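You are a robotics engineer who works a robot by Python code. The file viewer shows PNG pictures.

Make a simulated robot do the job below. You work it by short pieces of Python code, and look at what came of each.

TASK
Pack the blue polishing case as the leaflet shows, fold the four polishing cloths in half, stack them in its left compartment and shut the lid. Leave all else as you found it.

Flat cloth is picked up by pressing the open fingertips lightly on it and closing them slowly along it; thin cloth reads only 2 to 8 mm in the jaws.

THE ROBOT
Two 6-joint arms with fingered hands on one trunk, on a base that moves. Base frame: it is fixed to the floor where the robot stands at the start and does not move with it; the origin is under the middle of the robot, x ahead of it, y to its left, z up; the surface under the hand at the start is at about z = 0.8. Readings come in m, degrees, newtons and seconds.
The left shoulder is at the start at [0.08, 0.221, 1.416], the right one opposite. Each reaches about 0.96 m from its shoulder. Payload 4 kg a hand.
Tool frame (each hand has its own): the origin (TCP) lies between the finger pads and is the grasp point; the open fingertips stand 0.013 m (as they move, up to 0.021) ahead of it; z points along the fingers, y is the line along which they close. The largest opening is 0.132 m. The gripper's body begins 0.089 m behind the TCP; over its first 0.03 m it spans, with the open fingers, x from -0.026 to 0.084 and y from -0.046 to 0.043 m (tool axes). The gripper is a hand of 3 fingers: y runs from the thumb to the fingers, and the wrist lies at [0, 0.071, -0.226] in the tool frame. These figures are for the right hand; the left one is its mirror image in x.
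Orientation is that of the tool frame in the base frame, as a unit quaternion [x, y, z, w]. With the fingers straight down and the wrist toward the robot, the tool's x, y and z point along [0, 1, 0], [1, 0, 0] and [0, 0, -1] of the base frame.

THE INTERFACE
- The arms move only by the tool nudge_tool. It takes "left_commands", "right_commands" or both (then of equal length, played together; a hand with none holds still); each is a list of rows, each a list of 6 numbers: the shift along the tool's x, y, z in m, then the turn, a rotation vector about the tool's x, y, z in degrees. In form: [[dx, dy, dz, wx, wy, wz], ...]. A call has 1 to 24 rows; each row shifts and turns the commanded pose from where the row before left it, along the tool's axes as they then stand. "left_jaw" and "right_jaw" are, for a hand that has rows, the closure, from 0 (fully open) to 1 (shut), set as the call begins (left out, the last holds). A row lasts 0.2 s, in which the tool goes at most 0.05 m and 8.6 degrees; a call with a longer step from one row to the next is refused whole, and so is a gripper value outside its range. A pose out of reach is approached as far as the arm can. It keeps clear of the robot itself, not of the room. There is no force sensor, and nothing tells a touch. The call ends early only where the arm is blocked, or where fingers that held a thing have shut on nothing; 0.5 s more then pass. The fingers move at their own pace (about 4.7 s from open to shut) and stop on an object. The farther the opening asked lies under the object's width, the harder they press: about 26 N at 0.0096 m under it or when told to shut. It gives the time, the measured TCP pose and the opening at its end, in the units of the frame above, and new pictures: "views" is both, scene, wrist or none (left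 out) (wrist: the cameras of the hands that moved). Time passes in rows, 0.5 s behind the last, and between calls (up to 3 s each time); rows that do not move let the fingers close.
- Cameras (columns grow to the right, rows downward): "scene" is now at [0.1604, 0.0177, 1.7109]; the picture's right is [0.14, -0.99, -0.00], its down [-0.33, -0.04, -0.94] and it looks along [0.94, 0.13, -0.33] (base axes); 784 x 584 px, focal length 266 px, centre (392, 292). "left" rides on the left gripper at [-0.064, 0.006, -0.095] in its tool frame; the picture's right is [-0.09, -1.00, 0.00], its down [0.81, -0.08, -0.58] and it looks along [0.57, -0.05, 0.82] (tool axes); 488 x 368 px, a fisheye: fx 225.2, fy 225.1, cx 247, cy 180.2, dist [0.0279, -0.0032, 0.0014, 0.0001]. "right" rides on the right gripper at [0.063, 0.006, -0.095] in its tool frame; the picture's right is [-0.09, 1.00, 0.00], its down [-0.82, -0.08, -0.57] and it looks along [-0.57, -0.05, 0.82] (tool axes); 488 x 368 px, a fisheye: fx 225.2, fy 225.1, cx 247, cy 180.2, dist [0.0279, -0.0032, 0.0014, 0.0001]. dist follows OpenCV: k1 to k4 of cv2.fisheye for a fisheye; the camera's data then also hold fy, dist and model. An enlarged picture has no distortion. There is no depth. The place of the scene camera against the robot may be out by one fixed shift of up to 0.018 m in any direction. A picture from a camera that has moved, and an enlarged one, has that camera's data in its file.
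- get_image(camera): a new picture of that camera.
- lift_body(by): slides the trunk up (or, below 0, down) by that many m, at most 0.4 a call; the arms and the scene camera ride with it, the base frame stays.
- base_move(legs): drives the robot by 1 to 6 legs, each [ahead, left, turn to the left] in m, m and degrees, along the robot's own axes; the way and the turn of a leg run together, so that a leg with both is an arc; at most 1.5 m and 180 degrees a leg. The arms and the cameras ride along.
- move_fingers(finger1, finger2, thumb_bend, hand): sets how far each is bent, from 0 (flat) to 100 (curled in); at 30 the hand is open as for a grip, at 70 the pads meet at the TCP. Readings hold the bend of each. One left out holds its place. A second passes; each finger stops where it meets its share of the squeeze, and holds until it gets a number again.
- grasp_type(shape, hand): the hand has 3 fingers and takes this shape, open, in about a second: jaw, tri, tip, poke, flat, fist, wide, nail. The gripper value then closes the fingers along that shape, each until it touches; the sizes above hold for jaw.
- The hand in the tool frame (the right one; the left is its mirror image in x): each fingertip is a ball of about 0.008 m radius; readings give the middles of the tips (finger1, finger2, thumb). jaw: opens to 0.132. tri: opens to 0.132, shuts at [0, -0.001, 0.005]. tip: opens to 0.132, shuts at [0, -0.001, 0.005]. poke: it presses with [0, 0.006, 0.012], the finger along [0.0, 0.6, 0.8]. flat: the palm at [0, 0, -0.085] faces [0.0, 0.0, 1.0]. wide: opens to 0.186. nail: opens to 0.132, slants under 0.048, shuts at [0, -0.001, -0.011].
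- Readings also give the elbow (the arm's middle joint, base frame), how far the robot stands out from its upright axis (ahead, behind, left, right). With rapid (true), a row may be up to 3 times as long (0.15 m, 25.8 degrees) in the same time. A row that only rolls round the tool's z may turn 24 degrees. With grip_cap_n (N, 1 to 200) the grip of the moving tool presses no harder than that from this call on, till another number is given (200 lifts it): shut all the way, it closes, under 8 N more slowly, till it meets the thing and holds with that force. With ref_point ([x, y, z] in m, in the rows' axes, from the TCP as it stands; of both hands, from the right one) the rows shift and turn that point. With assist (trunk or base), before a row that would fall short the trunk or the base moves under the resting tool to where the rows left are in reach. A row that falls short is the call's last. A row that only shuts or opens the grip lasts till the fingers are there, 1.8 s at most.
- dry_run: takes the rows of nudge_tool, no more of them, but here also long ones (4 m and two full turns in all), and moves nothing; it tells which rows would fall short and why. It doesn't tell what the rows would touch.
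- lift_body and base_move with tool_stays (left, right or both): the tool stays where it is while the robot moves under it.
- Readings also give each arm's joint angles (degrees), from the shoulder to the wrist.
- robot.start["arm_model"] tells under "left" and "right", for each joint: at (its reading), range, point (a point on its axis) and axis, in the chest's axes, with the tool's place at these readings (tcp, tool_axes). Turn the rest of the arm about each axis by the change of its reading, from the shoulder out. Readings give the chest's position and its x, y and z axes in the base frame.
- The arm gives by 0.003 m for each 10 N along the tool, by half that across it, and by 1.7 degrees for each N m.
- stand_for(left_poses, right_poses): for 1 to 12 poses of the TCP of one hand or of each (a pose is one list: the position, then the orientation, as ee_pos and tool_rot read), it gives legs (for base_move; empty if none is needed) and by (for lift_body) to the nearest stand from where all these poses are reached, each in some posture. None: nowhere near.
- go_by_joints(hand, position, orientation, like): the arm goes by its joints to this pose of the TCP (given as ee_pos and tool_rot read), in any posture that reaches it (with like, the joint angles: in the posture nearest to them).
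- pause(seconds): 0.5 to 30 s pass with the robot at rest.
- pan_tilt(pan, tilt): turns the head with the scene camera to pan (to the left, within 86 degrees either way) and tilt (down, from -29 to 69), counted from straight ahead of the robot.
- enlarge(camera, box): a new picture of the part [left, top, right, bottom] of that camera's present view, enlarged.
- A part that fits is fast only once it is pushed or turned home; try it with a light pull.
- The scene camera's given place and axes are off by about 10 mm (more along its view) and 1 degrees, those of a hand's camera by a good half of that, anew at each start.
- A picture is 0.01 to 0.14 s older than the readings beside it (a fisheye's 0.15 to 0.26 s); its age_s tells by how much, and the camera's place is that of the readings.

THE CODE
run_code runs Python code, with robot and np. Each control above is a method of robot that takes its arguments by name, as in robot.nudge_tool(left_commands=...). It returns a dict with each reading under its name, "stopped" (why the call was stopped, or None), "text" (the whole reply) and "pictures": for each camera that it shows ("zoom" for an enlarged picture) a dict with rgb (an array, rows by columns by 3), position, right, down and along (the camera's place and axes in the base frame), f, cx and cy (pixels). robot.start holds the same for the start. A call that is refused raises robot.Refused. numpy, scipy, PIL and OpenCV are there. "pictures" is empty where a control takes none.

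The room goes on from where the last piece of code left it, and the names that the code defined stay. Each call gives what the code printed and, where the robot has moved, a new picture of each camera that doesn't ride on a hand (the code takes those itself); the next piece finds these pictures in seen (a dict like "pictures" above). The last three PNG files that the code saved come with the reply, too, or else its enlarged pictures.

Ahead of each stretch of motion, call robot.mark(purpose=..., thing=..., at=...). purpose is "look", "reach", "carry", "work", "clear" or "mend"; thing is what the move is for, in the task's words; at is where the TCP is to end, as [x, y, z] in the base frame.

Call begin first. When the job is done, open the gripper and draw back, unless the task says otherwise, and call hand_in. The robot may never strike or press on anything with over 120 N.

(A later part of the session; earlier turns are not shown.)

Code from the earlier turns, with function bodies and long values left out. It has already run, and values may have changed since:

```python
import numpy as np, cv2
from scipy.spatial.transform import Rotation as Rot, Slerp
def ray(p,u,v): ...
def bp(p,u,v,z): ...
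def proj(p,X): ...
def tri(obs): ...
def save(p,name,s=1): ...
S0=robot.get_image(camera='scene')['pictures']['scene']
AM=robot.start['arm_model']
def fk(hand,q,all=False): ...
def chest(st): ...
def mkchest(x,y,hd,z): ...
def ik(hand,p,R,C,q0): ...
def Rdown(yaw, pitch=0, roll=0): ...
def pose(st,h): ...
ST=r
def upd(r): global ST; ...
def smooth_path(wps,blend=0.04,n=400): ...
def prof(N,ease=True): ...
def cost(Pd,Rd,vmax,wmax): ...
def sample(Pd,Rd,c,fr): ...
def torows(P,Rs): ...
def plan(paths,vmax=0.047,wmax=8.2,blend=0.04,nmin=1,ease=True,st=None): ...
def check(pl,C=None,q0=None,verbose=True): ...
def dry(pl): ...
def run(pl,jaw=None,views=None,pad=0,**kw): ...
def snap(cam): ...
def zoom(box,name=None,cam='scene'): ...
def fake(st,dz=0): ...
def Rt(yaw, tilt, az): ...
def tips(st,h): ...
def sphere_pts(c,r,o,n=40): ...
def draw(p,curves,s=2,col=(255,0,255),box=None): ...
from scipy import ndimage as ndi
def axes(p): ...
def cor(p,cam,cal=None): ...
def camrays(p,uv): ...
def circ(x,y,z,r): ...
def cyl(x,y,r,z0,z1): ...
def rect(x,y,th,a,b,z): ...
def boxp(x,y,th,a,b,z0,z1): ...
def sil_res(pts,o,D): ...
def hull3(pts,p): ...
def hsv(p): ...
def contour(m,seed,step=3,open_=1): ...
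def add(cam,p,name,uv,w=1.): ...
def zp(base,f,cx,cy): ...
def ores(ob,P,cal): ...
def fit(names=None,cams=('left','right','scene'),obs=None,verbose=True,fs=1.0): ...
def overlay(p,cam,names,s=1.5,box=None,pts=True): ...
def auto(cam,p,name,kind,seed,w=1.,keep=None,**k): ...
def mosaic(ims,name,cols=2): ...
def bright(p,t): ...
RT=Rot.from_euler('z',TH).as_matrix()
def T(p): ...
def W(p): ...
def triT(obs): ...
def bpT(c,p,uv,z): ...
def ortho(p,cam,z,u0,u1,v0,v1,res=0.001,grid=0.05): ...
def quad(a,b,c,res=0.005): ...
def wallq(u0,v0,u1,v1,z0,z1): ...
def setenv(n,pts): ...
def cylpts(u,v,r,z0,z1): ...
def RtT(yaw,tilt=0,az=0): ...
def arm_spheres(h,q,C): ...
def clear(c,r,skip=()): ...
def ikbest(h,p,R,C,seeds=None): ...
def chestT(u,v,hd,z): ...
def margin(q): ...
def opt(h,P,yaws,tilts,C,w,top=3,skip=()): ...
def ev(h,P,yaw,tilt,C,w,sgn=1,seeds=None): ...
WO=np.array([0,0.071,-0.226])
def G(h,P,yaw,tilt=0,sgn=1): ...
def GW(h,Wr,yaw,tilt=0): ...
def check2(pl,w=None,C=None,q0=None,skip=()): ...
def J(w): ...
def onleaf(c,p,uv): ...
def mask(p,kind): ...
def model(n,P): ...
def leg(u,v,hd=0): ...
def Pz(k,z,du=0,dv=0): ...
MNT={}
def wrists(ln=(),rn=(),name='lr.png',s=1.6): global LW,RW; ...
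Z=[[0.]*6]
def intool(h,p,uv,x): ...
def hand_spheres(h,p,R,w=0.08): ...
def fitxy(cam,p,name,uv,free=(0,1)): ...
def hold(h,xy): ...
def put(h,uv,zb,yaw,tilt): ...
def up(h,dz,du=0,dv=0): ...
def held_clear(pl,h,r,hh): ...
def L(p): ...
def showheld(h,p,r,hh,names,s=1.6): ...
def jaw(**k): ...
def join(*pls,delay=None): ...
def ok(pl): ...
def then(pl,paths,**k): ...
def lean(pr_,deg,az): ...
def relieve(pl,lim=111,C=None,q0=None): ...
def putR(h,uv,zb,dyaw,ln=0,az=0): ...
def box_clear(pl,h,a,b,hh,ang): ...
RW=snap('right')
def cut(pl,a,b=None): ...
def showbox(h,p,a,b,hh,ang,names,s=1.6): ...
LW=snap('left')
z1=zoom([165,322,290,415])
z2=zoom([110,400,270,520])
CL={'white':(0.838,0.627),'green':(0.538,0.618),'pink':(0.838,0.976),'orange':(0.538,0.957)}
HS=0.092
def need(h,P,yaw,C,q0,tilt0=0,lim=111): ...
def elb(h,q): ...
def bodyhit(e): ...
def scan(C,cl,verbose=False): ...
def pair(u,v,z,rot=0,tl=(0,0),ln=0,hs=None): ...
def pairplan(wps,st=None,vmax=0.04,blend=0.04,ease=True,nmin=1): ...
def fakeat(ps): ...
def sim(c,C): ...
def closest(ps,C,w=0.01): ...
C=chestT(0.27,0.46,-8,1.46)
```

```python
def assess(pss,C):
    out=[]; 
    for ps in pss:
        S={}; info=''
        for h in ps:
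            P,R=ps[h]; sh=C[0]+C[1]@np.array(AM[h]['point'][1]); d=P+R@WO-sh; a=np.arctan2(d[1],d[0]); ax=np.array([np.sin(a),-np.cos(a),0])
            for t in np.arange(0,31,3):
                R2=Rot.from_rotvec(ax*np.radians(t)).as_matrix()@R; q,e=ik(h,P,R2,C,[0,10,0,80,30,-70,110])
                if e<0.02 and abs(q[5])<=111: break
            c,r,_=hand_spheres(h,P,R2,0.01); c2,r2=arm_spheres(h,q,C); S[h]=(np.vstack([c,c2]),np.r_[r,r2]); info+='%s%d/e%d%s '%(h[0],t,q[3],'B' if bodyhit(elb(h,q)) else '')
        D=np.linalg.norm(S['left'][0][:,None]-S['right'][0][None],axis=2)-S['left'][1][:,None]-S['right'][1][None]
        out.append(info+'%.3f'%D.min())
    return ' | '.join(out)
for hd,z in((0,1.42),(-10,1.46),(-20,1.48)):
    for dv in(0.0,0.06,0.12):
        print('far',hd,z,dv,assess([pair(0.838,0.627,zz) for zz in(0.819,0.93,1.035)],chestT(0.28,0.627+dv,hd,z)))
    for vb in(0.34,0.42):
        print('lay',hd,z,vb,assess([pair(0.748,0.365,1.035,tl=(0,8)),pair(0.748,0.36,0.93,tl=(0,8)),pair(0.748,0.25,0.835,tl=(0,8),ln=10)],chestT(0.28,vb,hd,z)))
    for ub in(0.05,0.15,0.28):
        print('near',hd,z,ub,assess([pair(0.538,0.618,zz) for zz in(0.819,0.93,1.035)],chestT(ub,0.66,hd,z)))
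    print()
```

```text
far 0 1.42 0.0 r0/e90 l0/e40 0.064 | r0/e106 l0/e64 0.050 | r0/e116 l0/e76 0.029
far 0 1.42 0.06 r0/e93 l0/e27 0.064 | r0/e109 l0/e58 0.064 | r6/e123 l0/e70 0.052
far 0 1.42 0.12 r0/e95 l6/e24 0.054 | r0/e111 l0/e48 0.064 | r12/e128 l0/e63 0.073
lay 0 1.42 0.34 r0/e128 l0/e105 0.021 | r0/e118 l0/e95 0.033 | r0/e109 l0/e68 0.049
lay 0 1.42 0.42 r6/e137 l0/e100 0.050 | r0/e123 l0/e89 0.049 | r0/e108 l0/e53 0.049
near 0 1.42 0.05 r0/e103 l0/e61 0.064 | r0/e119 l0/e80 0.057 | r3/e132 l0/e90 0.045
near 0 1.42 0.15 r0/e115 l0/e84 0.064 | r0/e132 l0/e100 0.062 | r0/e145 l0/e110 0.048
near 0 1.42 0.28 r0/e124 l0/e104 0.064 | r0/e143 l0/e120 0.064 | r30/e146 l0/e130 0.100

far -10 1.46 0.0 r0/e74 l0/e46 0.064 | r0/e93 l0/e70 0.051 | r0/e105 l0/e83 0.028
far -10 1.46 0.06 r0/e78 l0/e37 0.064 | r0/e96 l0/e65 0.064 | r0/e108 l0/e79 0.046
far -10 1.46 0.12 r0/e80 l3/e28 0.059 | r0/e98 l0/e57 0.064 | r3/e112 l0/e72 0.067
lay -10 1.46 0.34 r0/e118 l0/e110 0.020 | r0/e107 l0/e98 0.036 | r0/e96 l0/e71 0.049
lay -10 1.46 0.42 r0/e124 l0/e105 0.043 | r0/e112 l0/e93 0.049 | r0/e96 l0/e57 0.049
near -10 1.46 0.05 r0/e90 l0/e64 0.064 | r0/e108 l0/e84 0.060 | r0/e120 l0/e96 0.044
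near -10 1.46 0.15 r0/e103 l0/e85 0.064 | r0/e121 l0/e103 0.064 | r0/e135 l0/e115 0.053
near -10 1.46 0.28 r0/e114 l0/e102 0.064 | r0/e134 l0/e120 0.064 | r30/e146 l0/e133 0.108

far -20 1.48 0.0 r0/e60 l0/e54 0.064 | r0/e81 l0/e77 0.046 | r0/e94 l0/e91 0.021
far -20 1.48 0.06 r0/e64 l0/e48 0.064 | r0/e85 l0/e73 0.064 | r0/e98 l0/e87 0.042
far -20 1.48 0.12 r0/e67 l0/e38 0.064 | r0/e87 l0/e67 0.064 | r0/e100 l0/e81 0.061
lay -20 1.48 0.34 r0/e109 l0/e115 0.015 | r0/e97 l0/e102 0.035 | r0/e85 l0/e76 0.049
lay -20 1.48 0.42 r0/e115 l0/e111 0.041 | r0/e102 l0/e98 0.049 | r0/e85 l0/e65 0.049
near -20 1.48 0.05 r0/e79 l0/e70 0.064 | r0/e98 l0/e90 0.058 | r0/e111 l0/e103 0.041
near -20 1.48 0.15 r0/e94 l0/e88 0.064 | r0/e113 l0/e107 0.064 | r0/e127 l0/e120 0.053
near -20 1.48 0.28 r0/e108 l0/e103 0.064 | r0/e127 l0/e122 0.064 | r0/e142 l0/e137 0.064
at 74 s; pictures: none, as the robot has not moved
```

```python
legs=[np.linspace(W((0.44,v,0)),W((0.44,v,0.77)),10) for v in(1.32,-0.49)]
p=dict(S0); p['rgb']=(255*(S0['rgb']/255.)**0.6).astype(np.uint8)
save(draw(cor(p,'scene'),legs,2,box=[0,330,560,584]),'t.png')
def basepose():
    x,y,h=ST['robot x, y, heading']; return np.array([x,y,0]),Rot.from_euler('z',h,degrees=True).as_matrix()
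def before(ps,u,v,hd,dz=0):
    """poses now that become ps after the base has gone to (u,v,hd) and the trunk by dz"""
    b,Rb=basepose(); b2=W((u,v,0)); R2=Rot.from_euler('z',hd,degrees=True).as_matrix()@RT; M=Rb@R2.T
    return {h:(b+M@(P-b2)-[0,0,dz],M@R) for h,(P,R) in ps.items()}
ps=before(pair(0.538,0.618,0.885,rot=-3),0.22,0.66,-10,-0.085)
print({h:T(ps[h][0]) for h in ps})
pll=plan({'left':[up('left',0.07,0,0.004),ps['left']]},vmax=0.03,blend=0.025); pr=plan({'right':[ps['right']]},vmax=0.03)
pl=join(pll,pr); o=check2(pl); print(ok(pl))
```

```text
{'right': array([0.5004, 0.027 , 0.97  ]), 'left': array([0.6827, 0.052 , 0.97  ])}
left rows 6 maxerr 0.00 at 6 qmin [-29.  -6.   0.  85.  35. -81. 106.] qmax [-21.  -4.   0. 106.  40. -64. 119.] qend [-21.  -5.   0. 106.  35. -81. 119.] maxstep 6.0 elbow end [0.3  0.31 1.17] elbow zmin 1.17
right rows 6 maxerr 0.00 at 5 qmin [-44. -45.   0. 122.  32. -74. 104.] qmax [-29. -25.   0. 129.  36. -62. 124.] qend [-44. -25.   0. 122.  33. -74. 124.] maxstep 7.0 elbow end [ 0.32 -0.23  1.19] elbow zmin 1.19
    left hand clear (0.0052, 'case', 0) arm clear (0.0849, 'leaflet', 0)
    right hand clear (0.0871, 'case', 5) arm clear (0.1588, 'leaflet', 5)
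    between arms 0.048 at 4
True
at 74 s; pictures: scene, t.png
```

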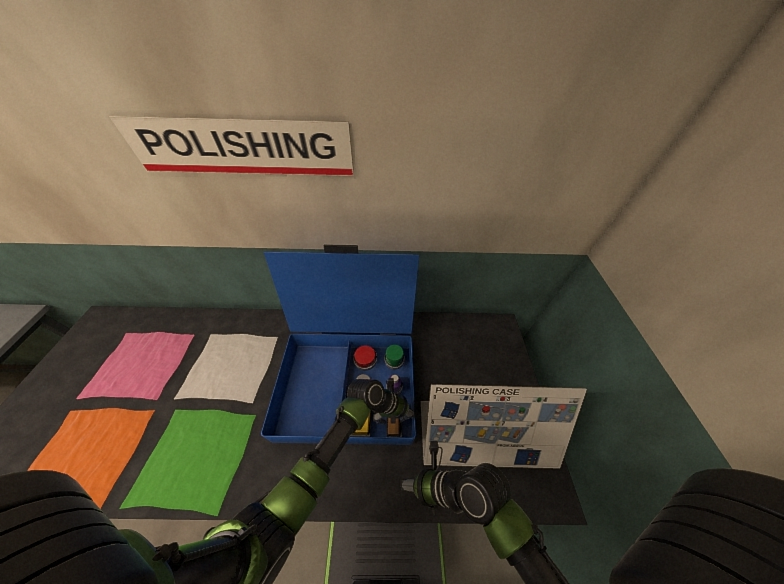

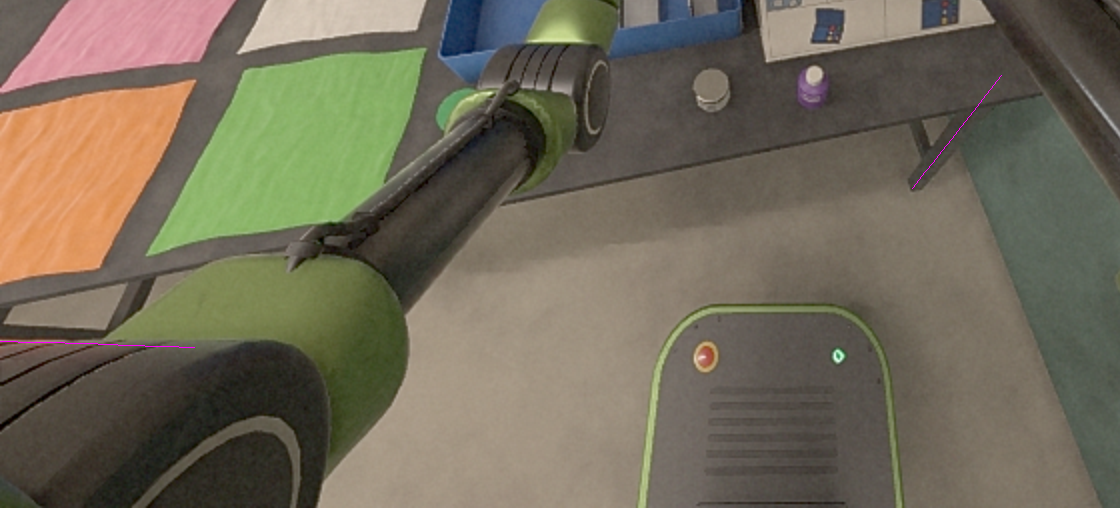

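```python
robot.mark(purpose="reach", thing="green polishing cloth", at=L(pair(0.538,0.618,0.82,rot=-3)['left'][0]))
r=run(pl,jaw={'right':J(0.05)})
if not r['stopped']:
    r=upd(robot.base_move(legs=[leg(0.22,0.66,-10)])); print(r['stopped'],T(ST['robot x, y, heading'][:2]+[0]),ST['robot x, y, heading'])
    if not r['stopped']:
        r=upd(robot.lift_body(by=-0.085)); print(r['stopped'],ST['chest position'],T(ST['left_ee_pos']),T(ST['right_ee_pos']))
wrists()
```

```text
left [0.6605 0.1851 0.9697] err mm [ 1.2  0.4 -0.3] deg 0.4 w 0.0444 q [-21.6, -5.4, 0.0, 106.3, 34.8, -81.3, 119.1]
right [0.4858 0.1245 0.9701] err mm [ 0.4 -0.   0.1] deg 0.2 w 0.0497 q [-44.5, -25.5, 0.0, 122.8, 32.3, -73.1, 124.5]
None [0.2239 0.6756 0.    ] [0.0872, 0.7064, 0.8]
None [0.0897, 0.7069, 1.46] [0.6329 0.6244 0.8853] [0.4479 0.6363 0.8857]
at 82 s; pictures: scene, lr.png
```

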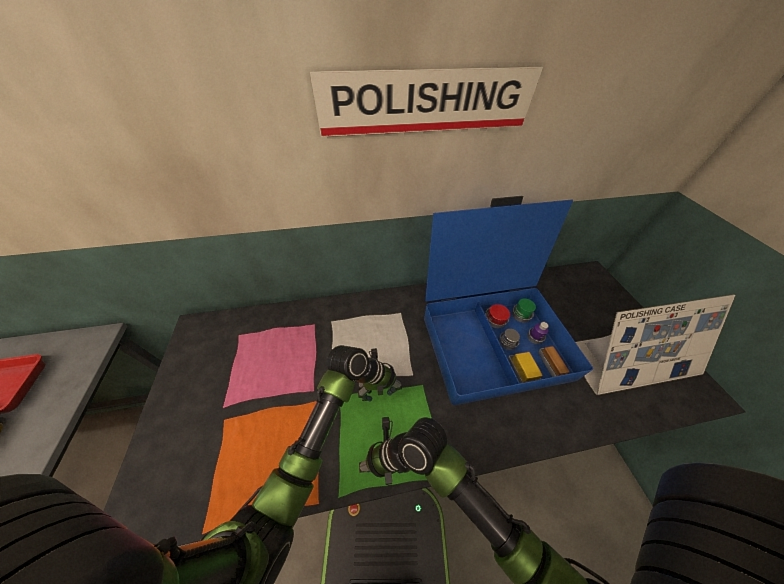

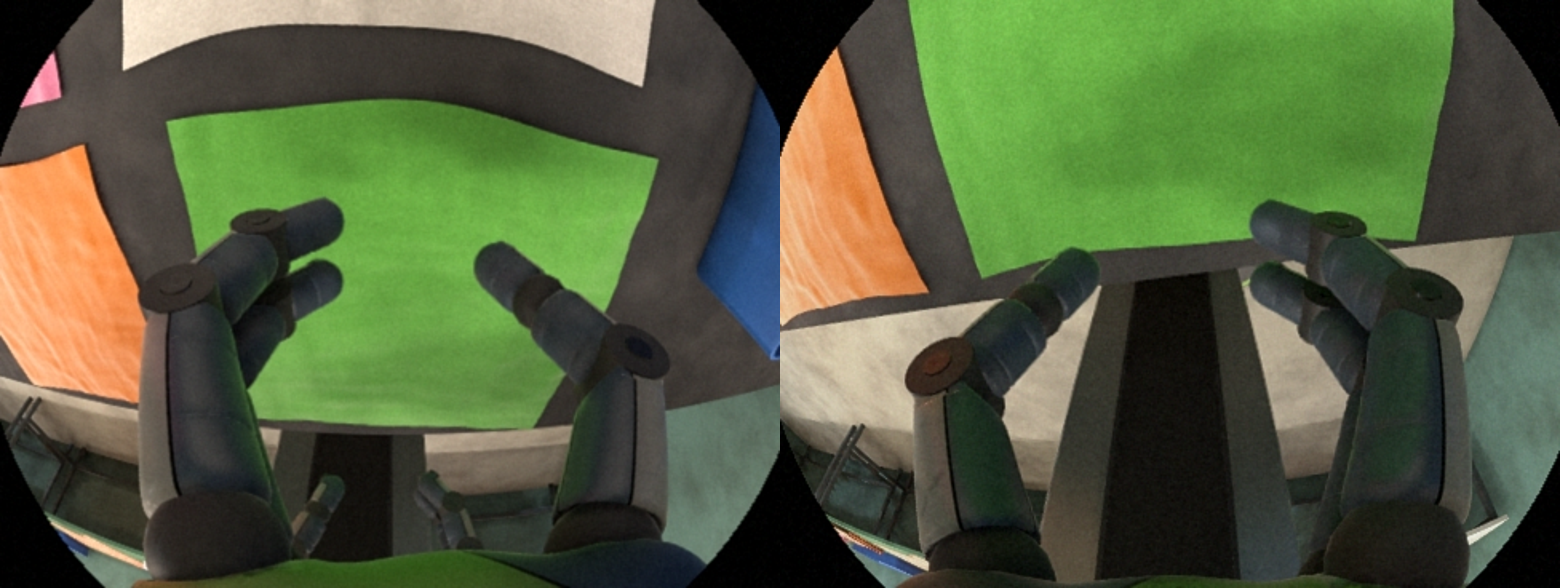

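```python
def refine(p,uv,win=4):
    g=cv2.cvtColor(p['rgb'],cv2.COLOR_RGB2GRAY).astype(np.float32); c=np.array([[uv]],np.float32)
    cv2.cornerSubPix(g,c,(win,win),(-1,-1),(3,40,0.01)); return tuple(c[0,0])
def fromortho(p,x,y,u1,v1,res=0.0006): return refine(p,tuple(proj(cor(p,'scene'),W((u1-y*res,v1-x*res,0.807)))))
SN=snap('scene'); zz=zoom([325,375,450,505])
cs={'FL':[('left',LW,refine(LW,(166/1.6,121/1.6))),('scene',z2,fromortho(z2,797-667,80,0.72,0.83))],
    'FR':[('left',LW,refine(LW,(658/1.6,158/1.6))),('scene',z2,fromortho(z2,1263-667,101,0.72,0.83))],
    'NL':[('right',RW,refine(RW,((981-781)/1.6,279/1.6))),('scene',z2,fromortho(z2,771-667,518,0.72,0.83))],
    'NR':[('right',RW,refine(RW,((1416-781)/1.6,240/1.6))),('scene',z2,fromortho(z2,1235-667,538,0.72,0.83))],
    'wNL':[('left',LW,refine(LW,(122/1.6,71/1.6))),('scene',z1,fromortho(z1,106,523,1.02,0.84))],
    'wNR':[('left',LW,refine(LW,(642/1.6,88/1.6))),('scene',z1,fromortho(z1,573,537,1.02,0.84))]}
for k,o in cs.items(): print(k,triT(o),bpT(*o[0],0.808),bpT(*o[1],0.808))
mosaic([ortho(LW,'left',0.808,0.38,0.74,0.43,0.83,0.0008),ortho(RW,'right',0.808,0.38,0.74,0.43,0.83,0.0008),ortho(zz,'scene',0.808,0.38,0.74,0.43,0.83,0.0008)],'t.png',3)
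```

```text
FL (array([0.673 , 0.7544, 0.802 ]), [0.0011, 0.0011]) [0.6739 0.749  0.808 ] [0.6713 0.7512 0.808 ]
FR (array([0.6601, 0.473 , 0.8051]), [0.0005, 0.0005]) [0.6611 0.4753 0.808 ] [0.6588 0.4718 0.808 ]
NL (array([0.4088, 0.7738, 0.8   ]), [0.0005, 0.0005]) [0.413 0.768 0.808] [0.4088 0.7671 0.808 ]
NR (array([0.396 , 0.4919, 0.8036]), [0.0011, 0.0011]) [0.3976 0.4955 0.808 ] [0.397  0.4892 0.808 ]
wNL (array([0.7077, 0.781 , 0.7997]), [0.0012, 0.0012]) [0.7069 0.7728 0.808 ] [0.7055 0.7761 0.808 ]
wNR (array([0.699 , 0.4973, 0.8058]), [0.0005, 0.0005]) [0.6994 0.4987 0.808 ] [0.6978 0.4962 0.808 ]
at 82 s; pictures: t.png
```

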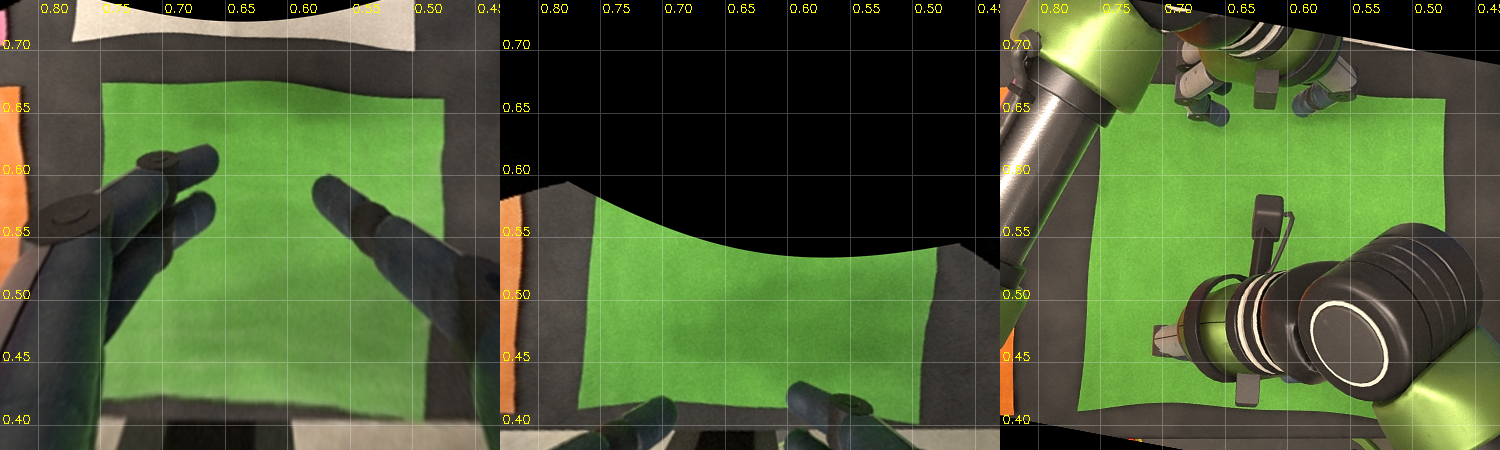

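```python
CU,CV,CR=0.541,0.6205,-4
pl=pairplan([pair(CU,CV,0.84,CR),pair(CU,CV,0.826,CR)],vmax=0.025,blend=0.01,ease=False)
p2=pairplan([pair(CU,CV,0.8165,CR)],st=fakeat(pair(CU,CV,0.826,CR)),vmax=0.005)
def cat(a,b): return {h:(np.vstack([a[h][0],b[h][0][1:]]),Rot.from_quat(np.vstack([a[h][1].as_quat(),b[h][1].as_quat()[1:]]))) for h in a}
pl=cat(pl,p2)
if ok(pl):
    r=run(pl,jaw={'left':J(0.05)},pad=1); print(r['left_fingertips'],r['right_fingertips'])
    wrists()
    def fresh(h,p):
        R=axes(p)@MNT[h][1].T; return p['position']-R@MNT[h][0],R
    print(fresh('left',LW)[0],fresh('right',RW)[0])
```

```text
left [0.5    0.7261 0.8161] err mm [-0.2 -0.1 -0.4] deg 0.5 w 0.0499 q [-23.2, -4.3, 0.0, 93.8, 35.9, -71.0, 113.6]
right [0.3181 0.703  0.8161] err mm [ 0.4  0.2 -0.4] deg 0.2 w 0.0497 q [-42.3, -25.3, 0.0, 111.1, 35.4, -64.5, 116.2]
[[-0.0117, 0.0329, 0.0059], [0.0114, 0.0333, 0.0048], [0.0, -0.0338, 0.0037]] [[0.0129, 0.0327, 0.005], [-0.0114, 0.0332, 0.0047], [-0.0001, -0.0346, 0.0043]]
[0.5002 0.7247 0.8159] [0.3178 0.7029 0.816 ]
at 83 s; pictures: scene, lr.png
```

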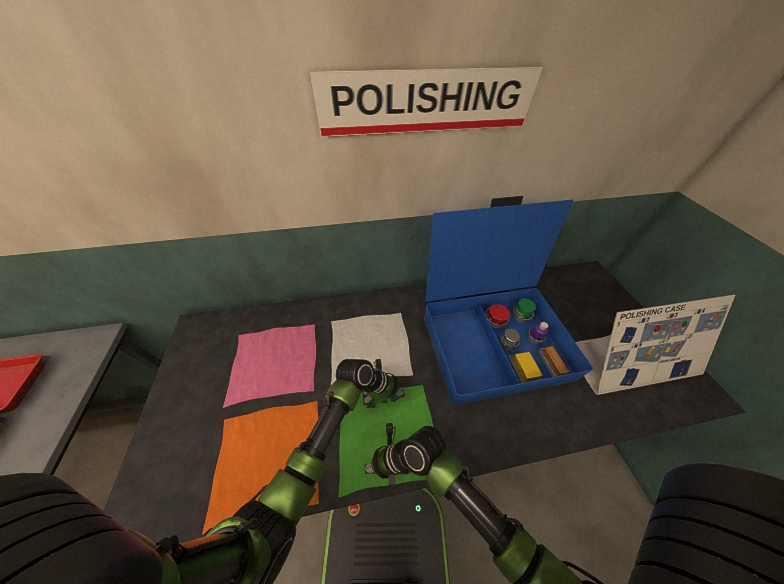

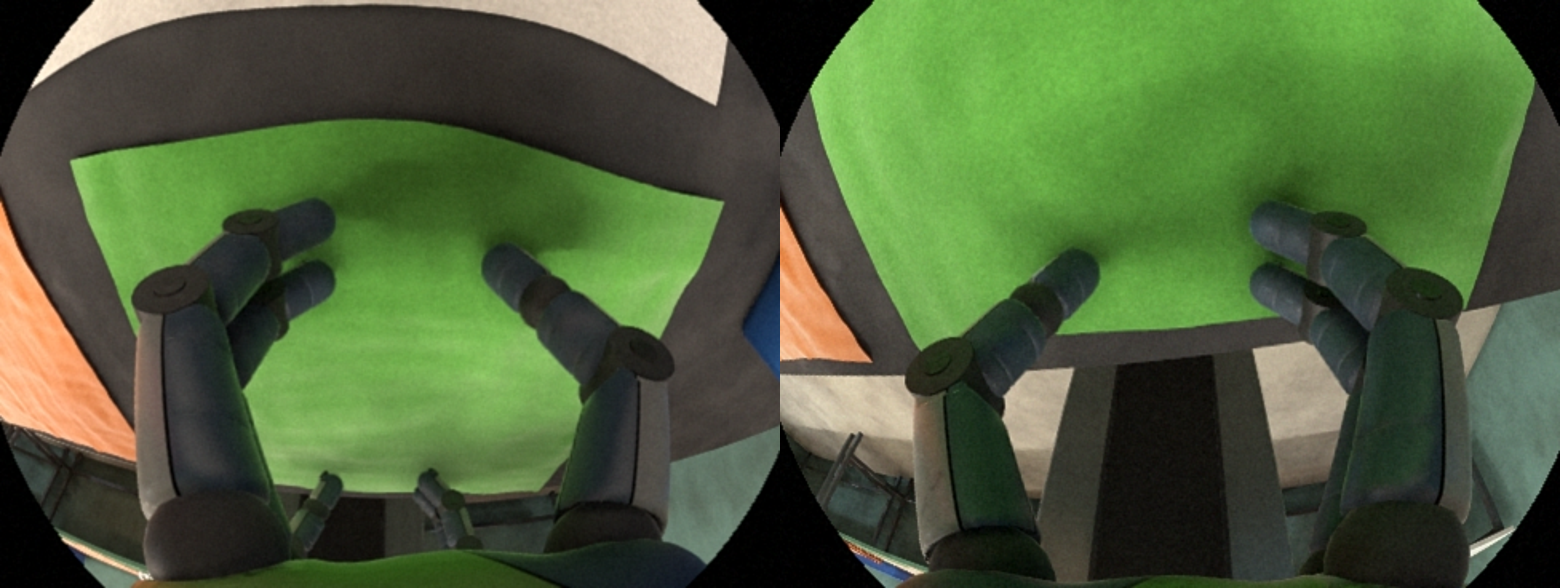

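```python
FL=refine(LW,(70/1.6,159/1.6));FR=refine(LW,(724/1.6,202/1.6))
for z in(0.799,0.801,0.803,0.805): a_,b_=bpT('left',LW,FL,z),bpT('left',LW,FR,z); print(z,a_,b_,np.linalg.norm(a_-b_))
print(triT([('left',LW,FL),cs['FL'][0]]),triT([('left',LW,FR),cs['FR'][0]]))
p=zoom([190,275,290,330],None,'left'); p2=zoom([355,375,415,415])
mosaic([cv2.resize(p['rgb'],None,fx=1.5,fy=1.5),p2['rgb']],'t.png')
```

```text
0.799 [0.6728 0.7528 0.799 ] [0.6598 0.4696 0.799 ] 0.28341962668361764
0.801 [0.6731 0.7505 0.801 ] [0.6604 0.4722 0.801 ] 0.27853038108623623
0.803 [0.6735 0.7482 0.803 ] [0.6609 0.4748 0.803 ] 0.2736411354888548
0.805 [0.6738 0.7459 0.805 ] [0.6615 0.4775 0.805 ] 0.2687518898914733
(array([0.6722, 0.7582, 0.7943]), [0.0002, 0.0002]) (array([0.6585, 0.4628, 0.7938]), [0.0001, 0.0001])
at 83 s; pictures: t.png
```

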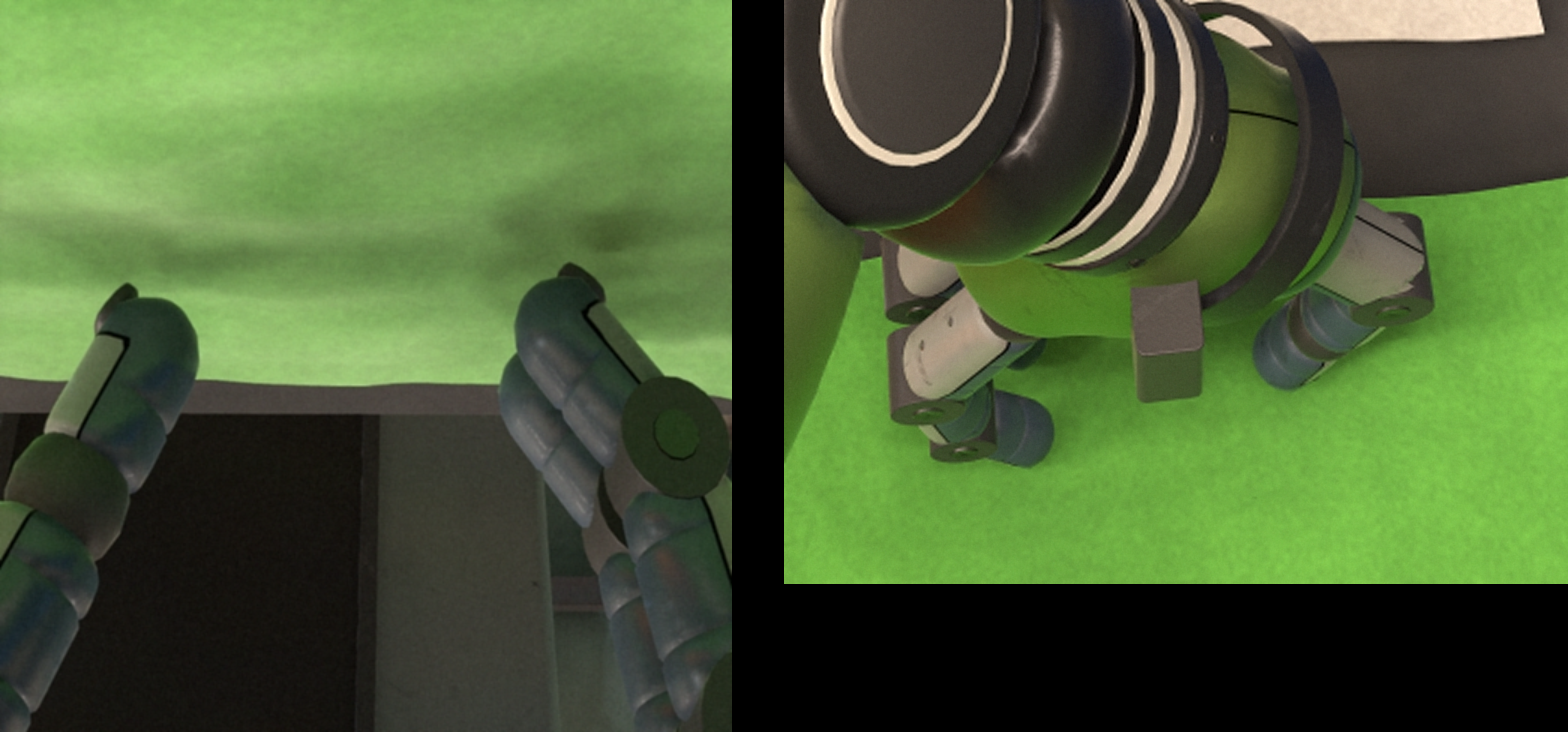

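```python
r=upd(robot.nudge_tool(left_commands=[[0,0,0.002,0,0,0]]*2+Z,right_commands=[[0,0,0.002,0,0,0]]*2+Z))
print(r['stopped'],r['left_ee_pos'],r['right_ee_pos'],r['left_fingertips'],r['right_fingertips'])
LW=snap('left');RW=snap('right'); print(fresh('left',LW)[0],fresh('right',RW)[0])
p=zoom([190,275,290,330],None,'left'); p2=zoom([355,375,415,415])
mosaic([cv2.resize(p['rgb'],None,fx=1.5,fy=1.5),p2['rgb']],'t.png')
```

```text
None [0.5, 0.726, 0.8149] [0.3181, 0.7031, 0.815] [[-0.0117, 0.0329, 0.0059], [0.0114, 0.0333, 0.0048], [0.0, -0.0338, 0.0037]] [[0.0129, 0.0327, 0.005], [-0.0114, 0.0332, 0.0047], [-0.0001, -0.0346, 0.0043]]
[0.5001 0.7247 0.8148] [0.3179 0.703  0.8149]
at 84 s; pictures: scene, t.png
```

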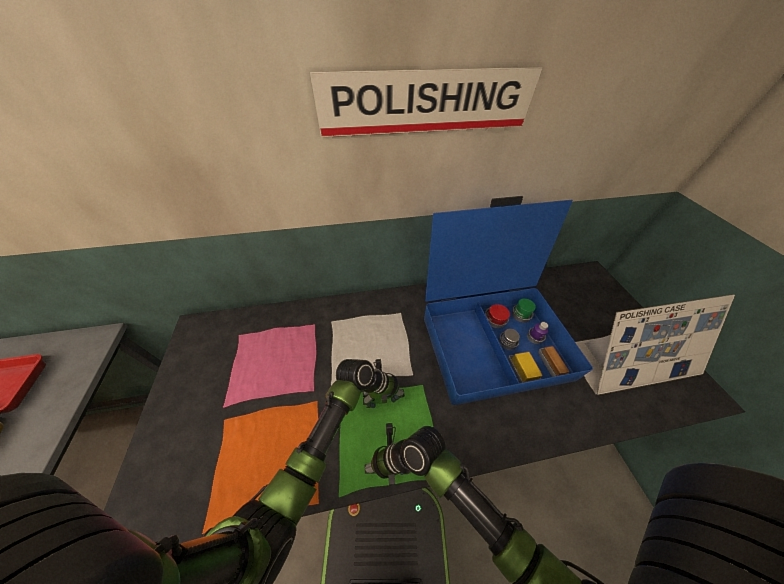

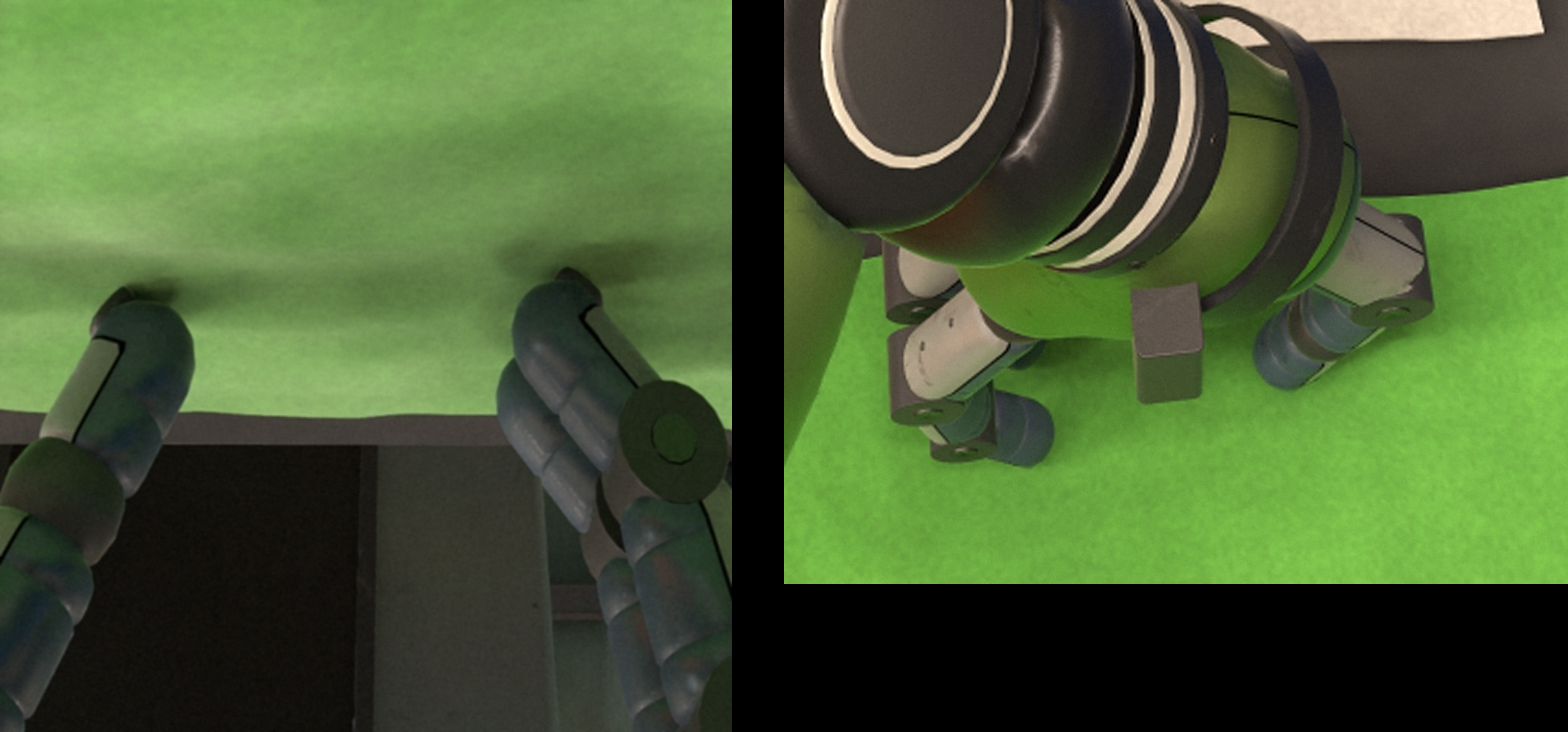

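```python
LW2=snap('left'); print(LW2['age_s'],p['f'],p['age_s'])
save(np.hstack([cv2.resize(LW['rgb'],None,fx=1.6,fy=1.6),cv2.resize(LW2['rgb'],None,fx=1.6,fy=1.6)]),'t.png')
m=mask(LW2,'green'); c=contour(m,(250,110),step=1)
lab,n=ndi.label(ndi.binary_opening(m)); yy,xx=np.nonzero(lab==lab[110,250]); s=(yy<140)
i=np.argmin((xx+yy*0.5)[s]); j=np.argmax((xx-yy*0.5)[s]); FL=refine(LW2,(xx[s][i],yy[s][i])); FR=refine(LW2,(xx[s][j],yy[s][j])); print(FL,FR)
for z in(0.801,0.803,0.805,0.807): a_,b_=bpT('left',LW2,FL,z),bpT('left',LW2,FR,z); print(z,a_,b_,np.linalg.norm(a_-b_))
```

```text
0.25 927.6 0.25
(np.float32(37.630653), np.float32(102.488266)) (np.float32(456.50174), np.float32(128.3595))
0.801 [0.6728 0.7555 0.801 ] [0.6591 0.4676 0.801 ] 0.28822654231486
0.803 [0.6731 0.7531 0.803 ] [0.6597 0.4703 0.803 ] 0.2831216960566406
0.805 [0.6734 0.7508 0.805 ] [0.6603 0.473  0.805 ] 0.2780168497984212
0.807 [0.6738 0.7484 0.807 ] [0.6609 0.4758 0.807 ] 0.2729120035402019
at 84 s; pictures: t.png
```

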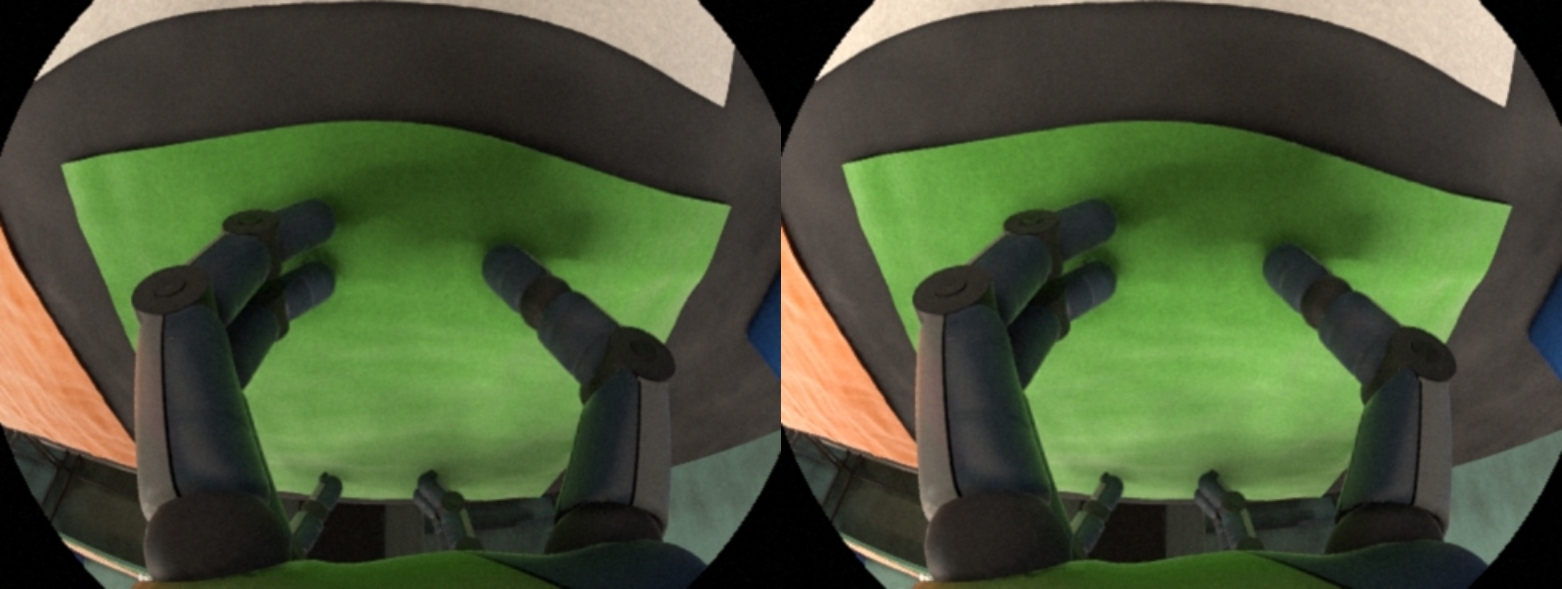

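```python
robot.mark(purpose="work", thing="green polishing cloth", at=ST['left_ee_pos'])
r=jaw(left=0.0,right=0.0,cap=25)
wrists()
zoom([325,375,450,505],'t.png');
```

```text
left w 0.0113 [0.4995, 0.726, 0.8136] [[-0.0122, 0.0022, 0.0018], [0.0124, 0.0054, 0.0011], [0.0005, -0.0041, -0.0019]] stopped in row 1 (right hand): the held thing left the tool; the commanded pose is now the measured one
right w 0.0 [0.318, 0.7028, 0.8159] [[0.0116, 0.0094, 0.0057], [-0.0119, 0.0074, 0.0052], [0.0, -0.0078, 0.0043]] stopped in row 1 (right hand): the held thing left the tool; the commanded pose is now the measured one
at 88 s; pictures: scene, lr.png, t.png
```

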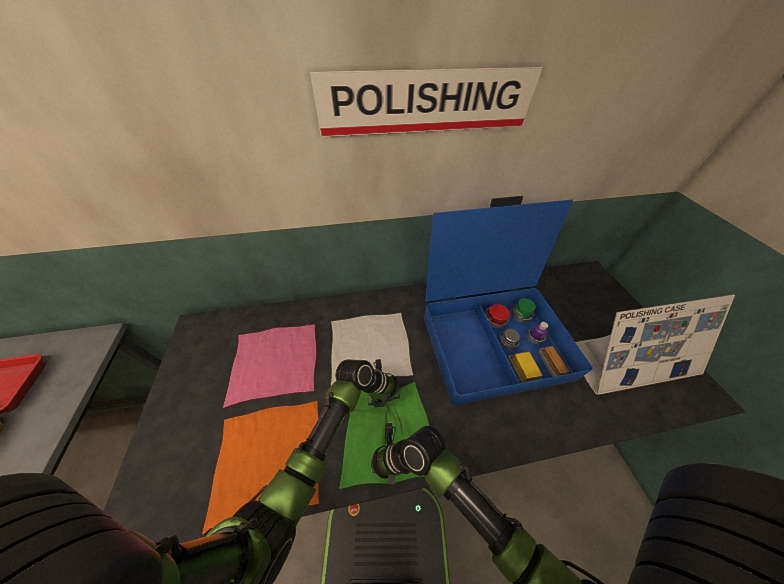

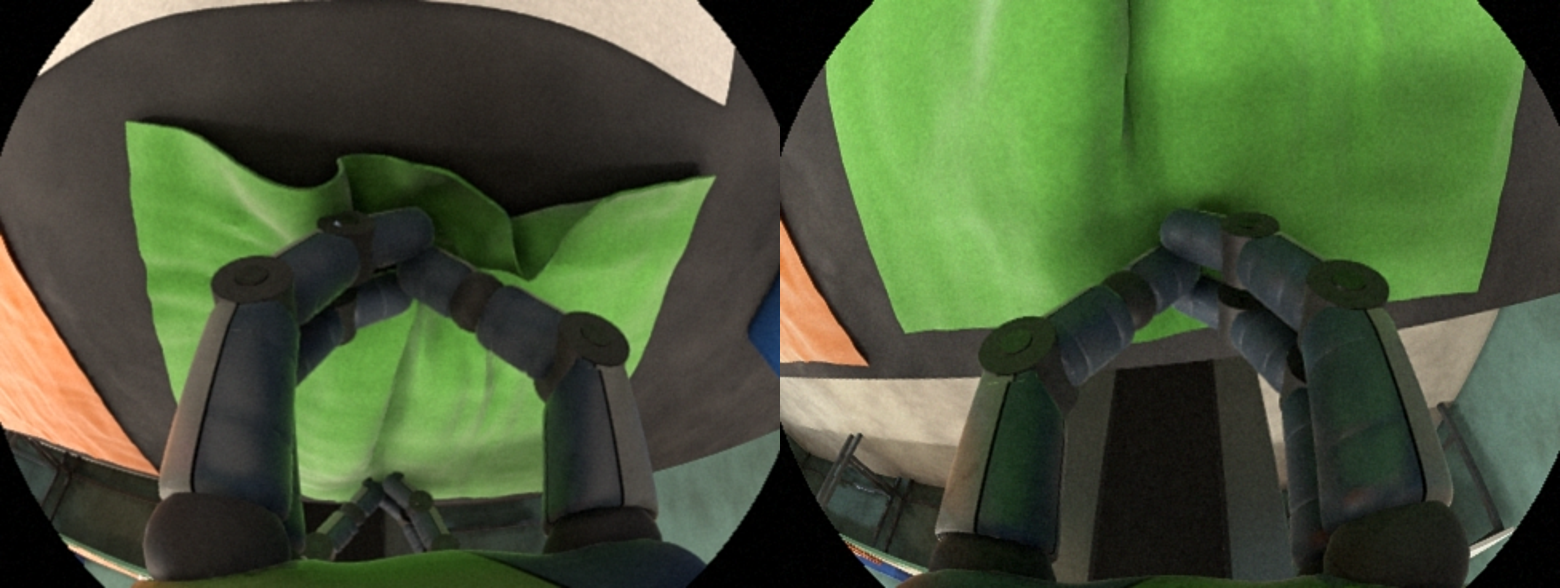

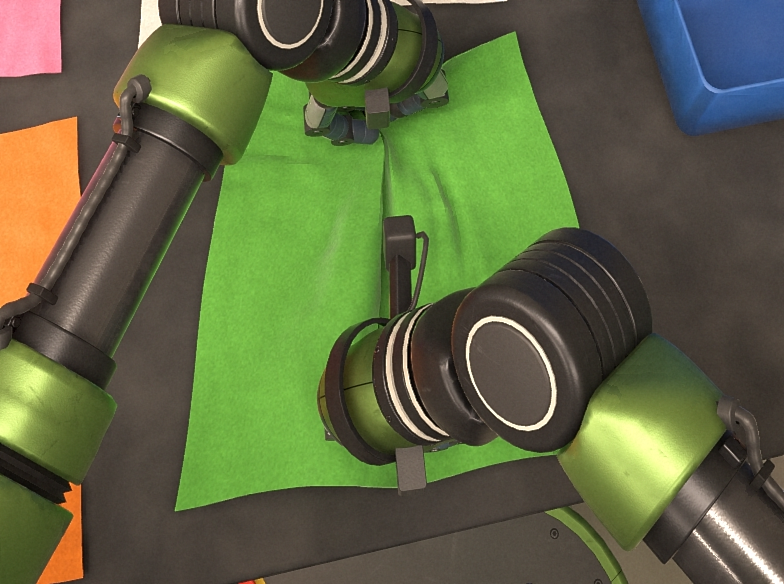

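```python
def gam(p,g=0.6): return (255*(p['rgb']/255.)**g).astype(np.uint8)
pa=zoom([185,85,345,215],None,'left'); pb=zoom([200,270,290,335],None,'left'); pc=zoom([180,60,320,215],None,'right'); pd=zoom([362,385,402,415])
mosaic([cv2.resize(gam(x),None,fx=1.4,fy=1.4) for x in(pa,pb,pc)]+[gam(pd,0.8)],'t.png')
print(r['text'])
```

```text
clock: 86.3
left_ee_pos: [0.4995, 0.726, 0.8136]
left_tool_rot: [-0.065, 0.998, 0.001, 0.001]
left_gripper_width: 0.0113
left_shape: jaw
left_bend: [73.0, 72.0, 68.0]
left_fingertips: [[-0.0122, 0.0022, 0.0018], [0.0124, 0.0054, 0.0011], [0.0005, -0.0041, -0.0019]]
left_joint angles: [-23.1, -4.4, 0.0, 93.4, 36.1, -70.6, 113.0]
left_elbow: [0.174, 0.925, 1.083]
right_ee_pos: [0.318, 0.7028, 0.8159]
right_tool_rot: [0.998, 0.065, 0.001, -0.001]
right_gripper_width: 0.0
right_shape: jaw
right_bend: [68.0, 70.0, 70.0]
right_fingertips: [[0.0116, 0.0094, 0.0057], [-0.0119, 0.0074, 0.0052], [0.0, -0.0078, 0.0043]]
right_joint angles: [-42.4, -25.3, 0.0, 111.0, 35.3, -64.3, 116.2]
right_elbow: [0.08, 0.401, 1.105]
left joints allow a turn about the tool's z of: [80.0, -40.0]
right joints allow a turn about the tool's z of: [30.0, -80.0]
trunk travel left (down, up): [-0.713, 0.127]
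robot x, y, heading: [0.0871, 0.7068, 0.8]
stands out: [0.5, 0.29, 0.31, 0.38]
chest position: [0.0889, 0.7063, 1.4601]
chest axes: [[0.9999, 0.014, -0.0004], [-0.014, 0.9999, 0.0005], [0.0004, -0.0005, 1.0]]
head pan, tilt: [0.1, 50.0]
stopped in row 1 (right hand): the held thing left the tool; the commanded pose is now the measured one
at 91 s; pictures: t.png
```

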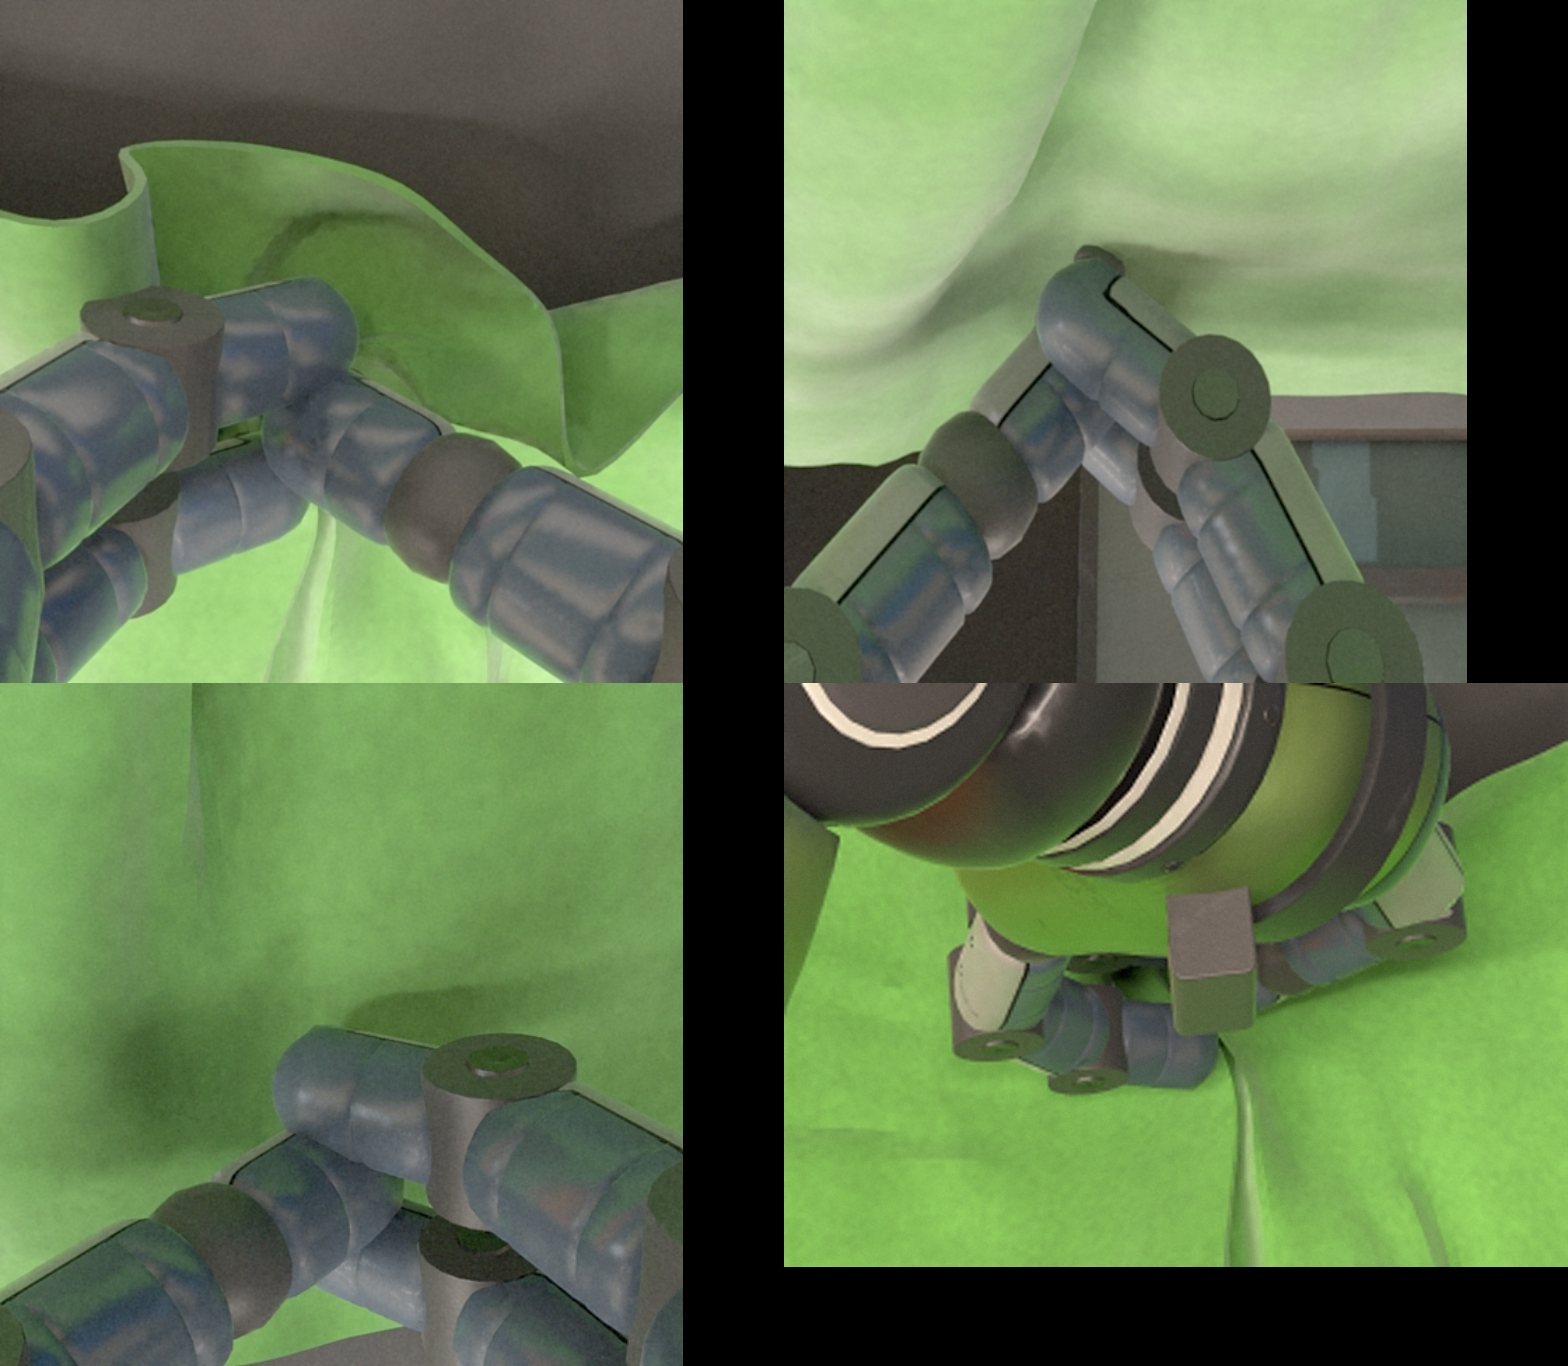

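```python
RW=snap('right'); LW=snap('left'); zz=zoom([325,375,450,505])
NL=refine(RW,((905-781)/1.6,333/1.6)); NR=refine(RW,((1480-781)/1.6,292/1.6)); a_,b_=bpT('right',RW,NL,0.8045),bpT('right',RW,NR,0.8045); print(a_,b_,(a_+b_)/2,np.linalg.norm(a_-b_),T(ST['right_ee_pos']))
save(ortho(zz,'scene',0.8045,0.38,0.74,0.43,0.83,0.0005),'t.png')
```

```text
[0.4294 0.7678 0.8045] [0.4111 0.4916 0.8045] [0.4203 0.6297 0.8045] 0.2767598569419965 [0.4495 0.6269 0.8159]
at 94 s; pictures: t.png
```

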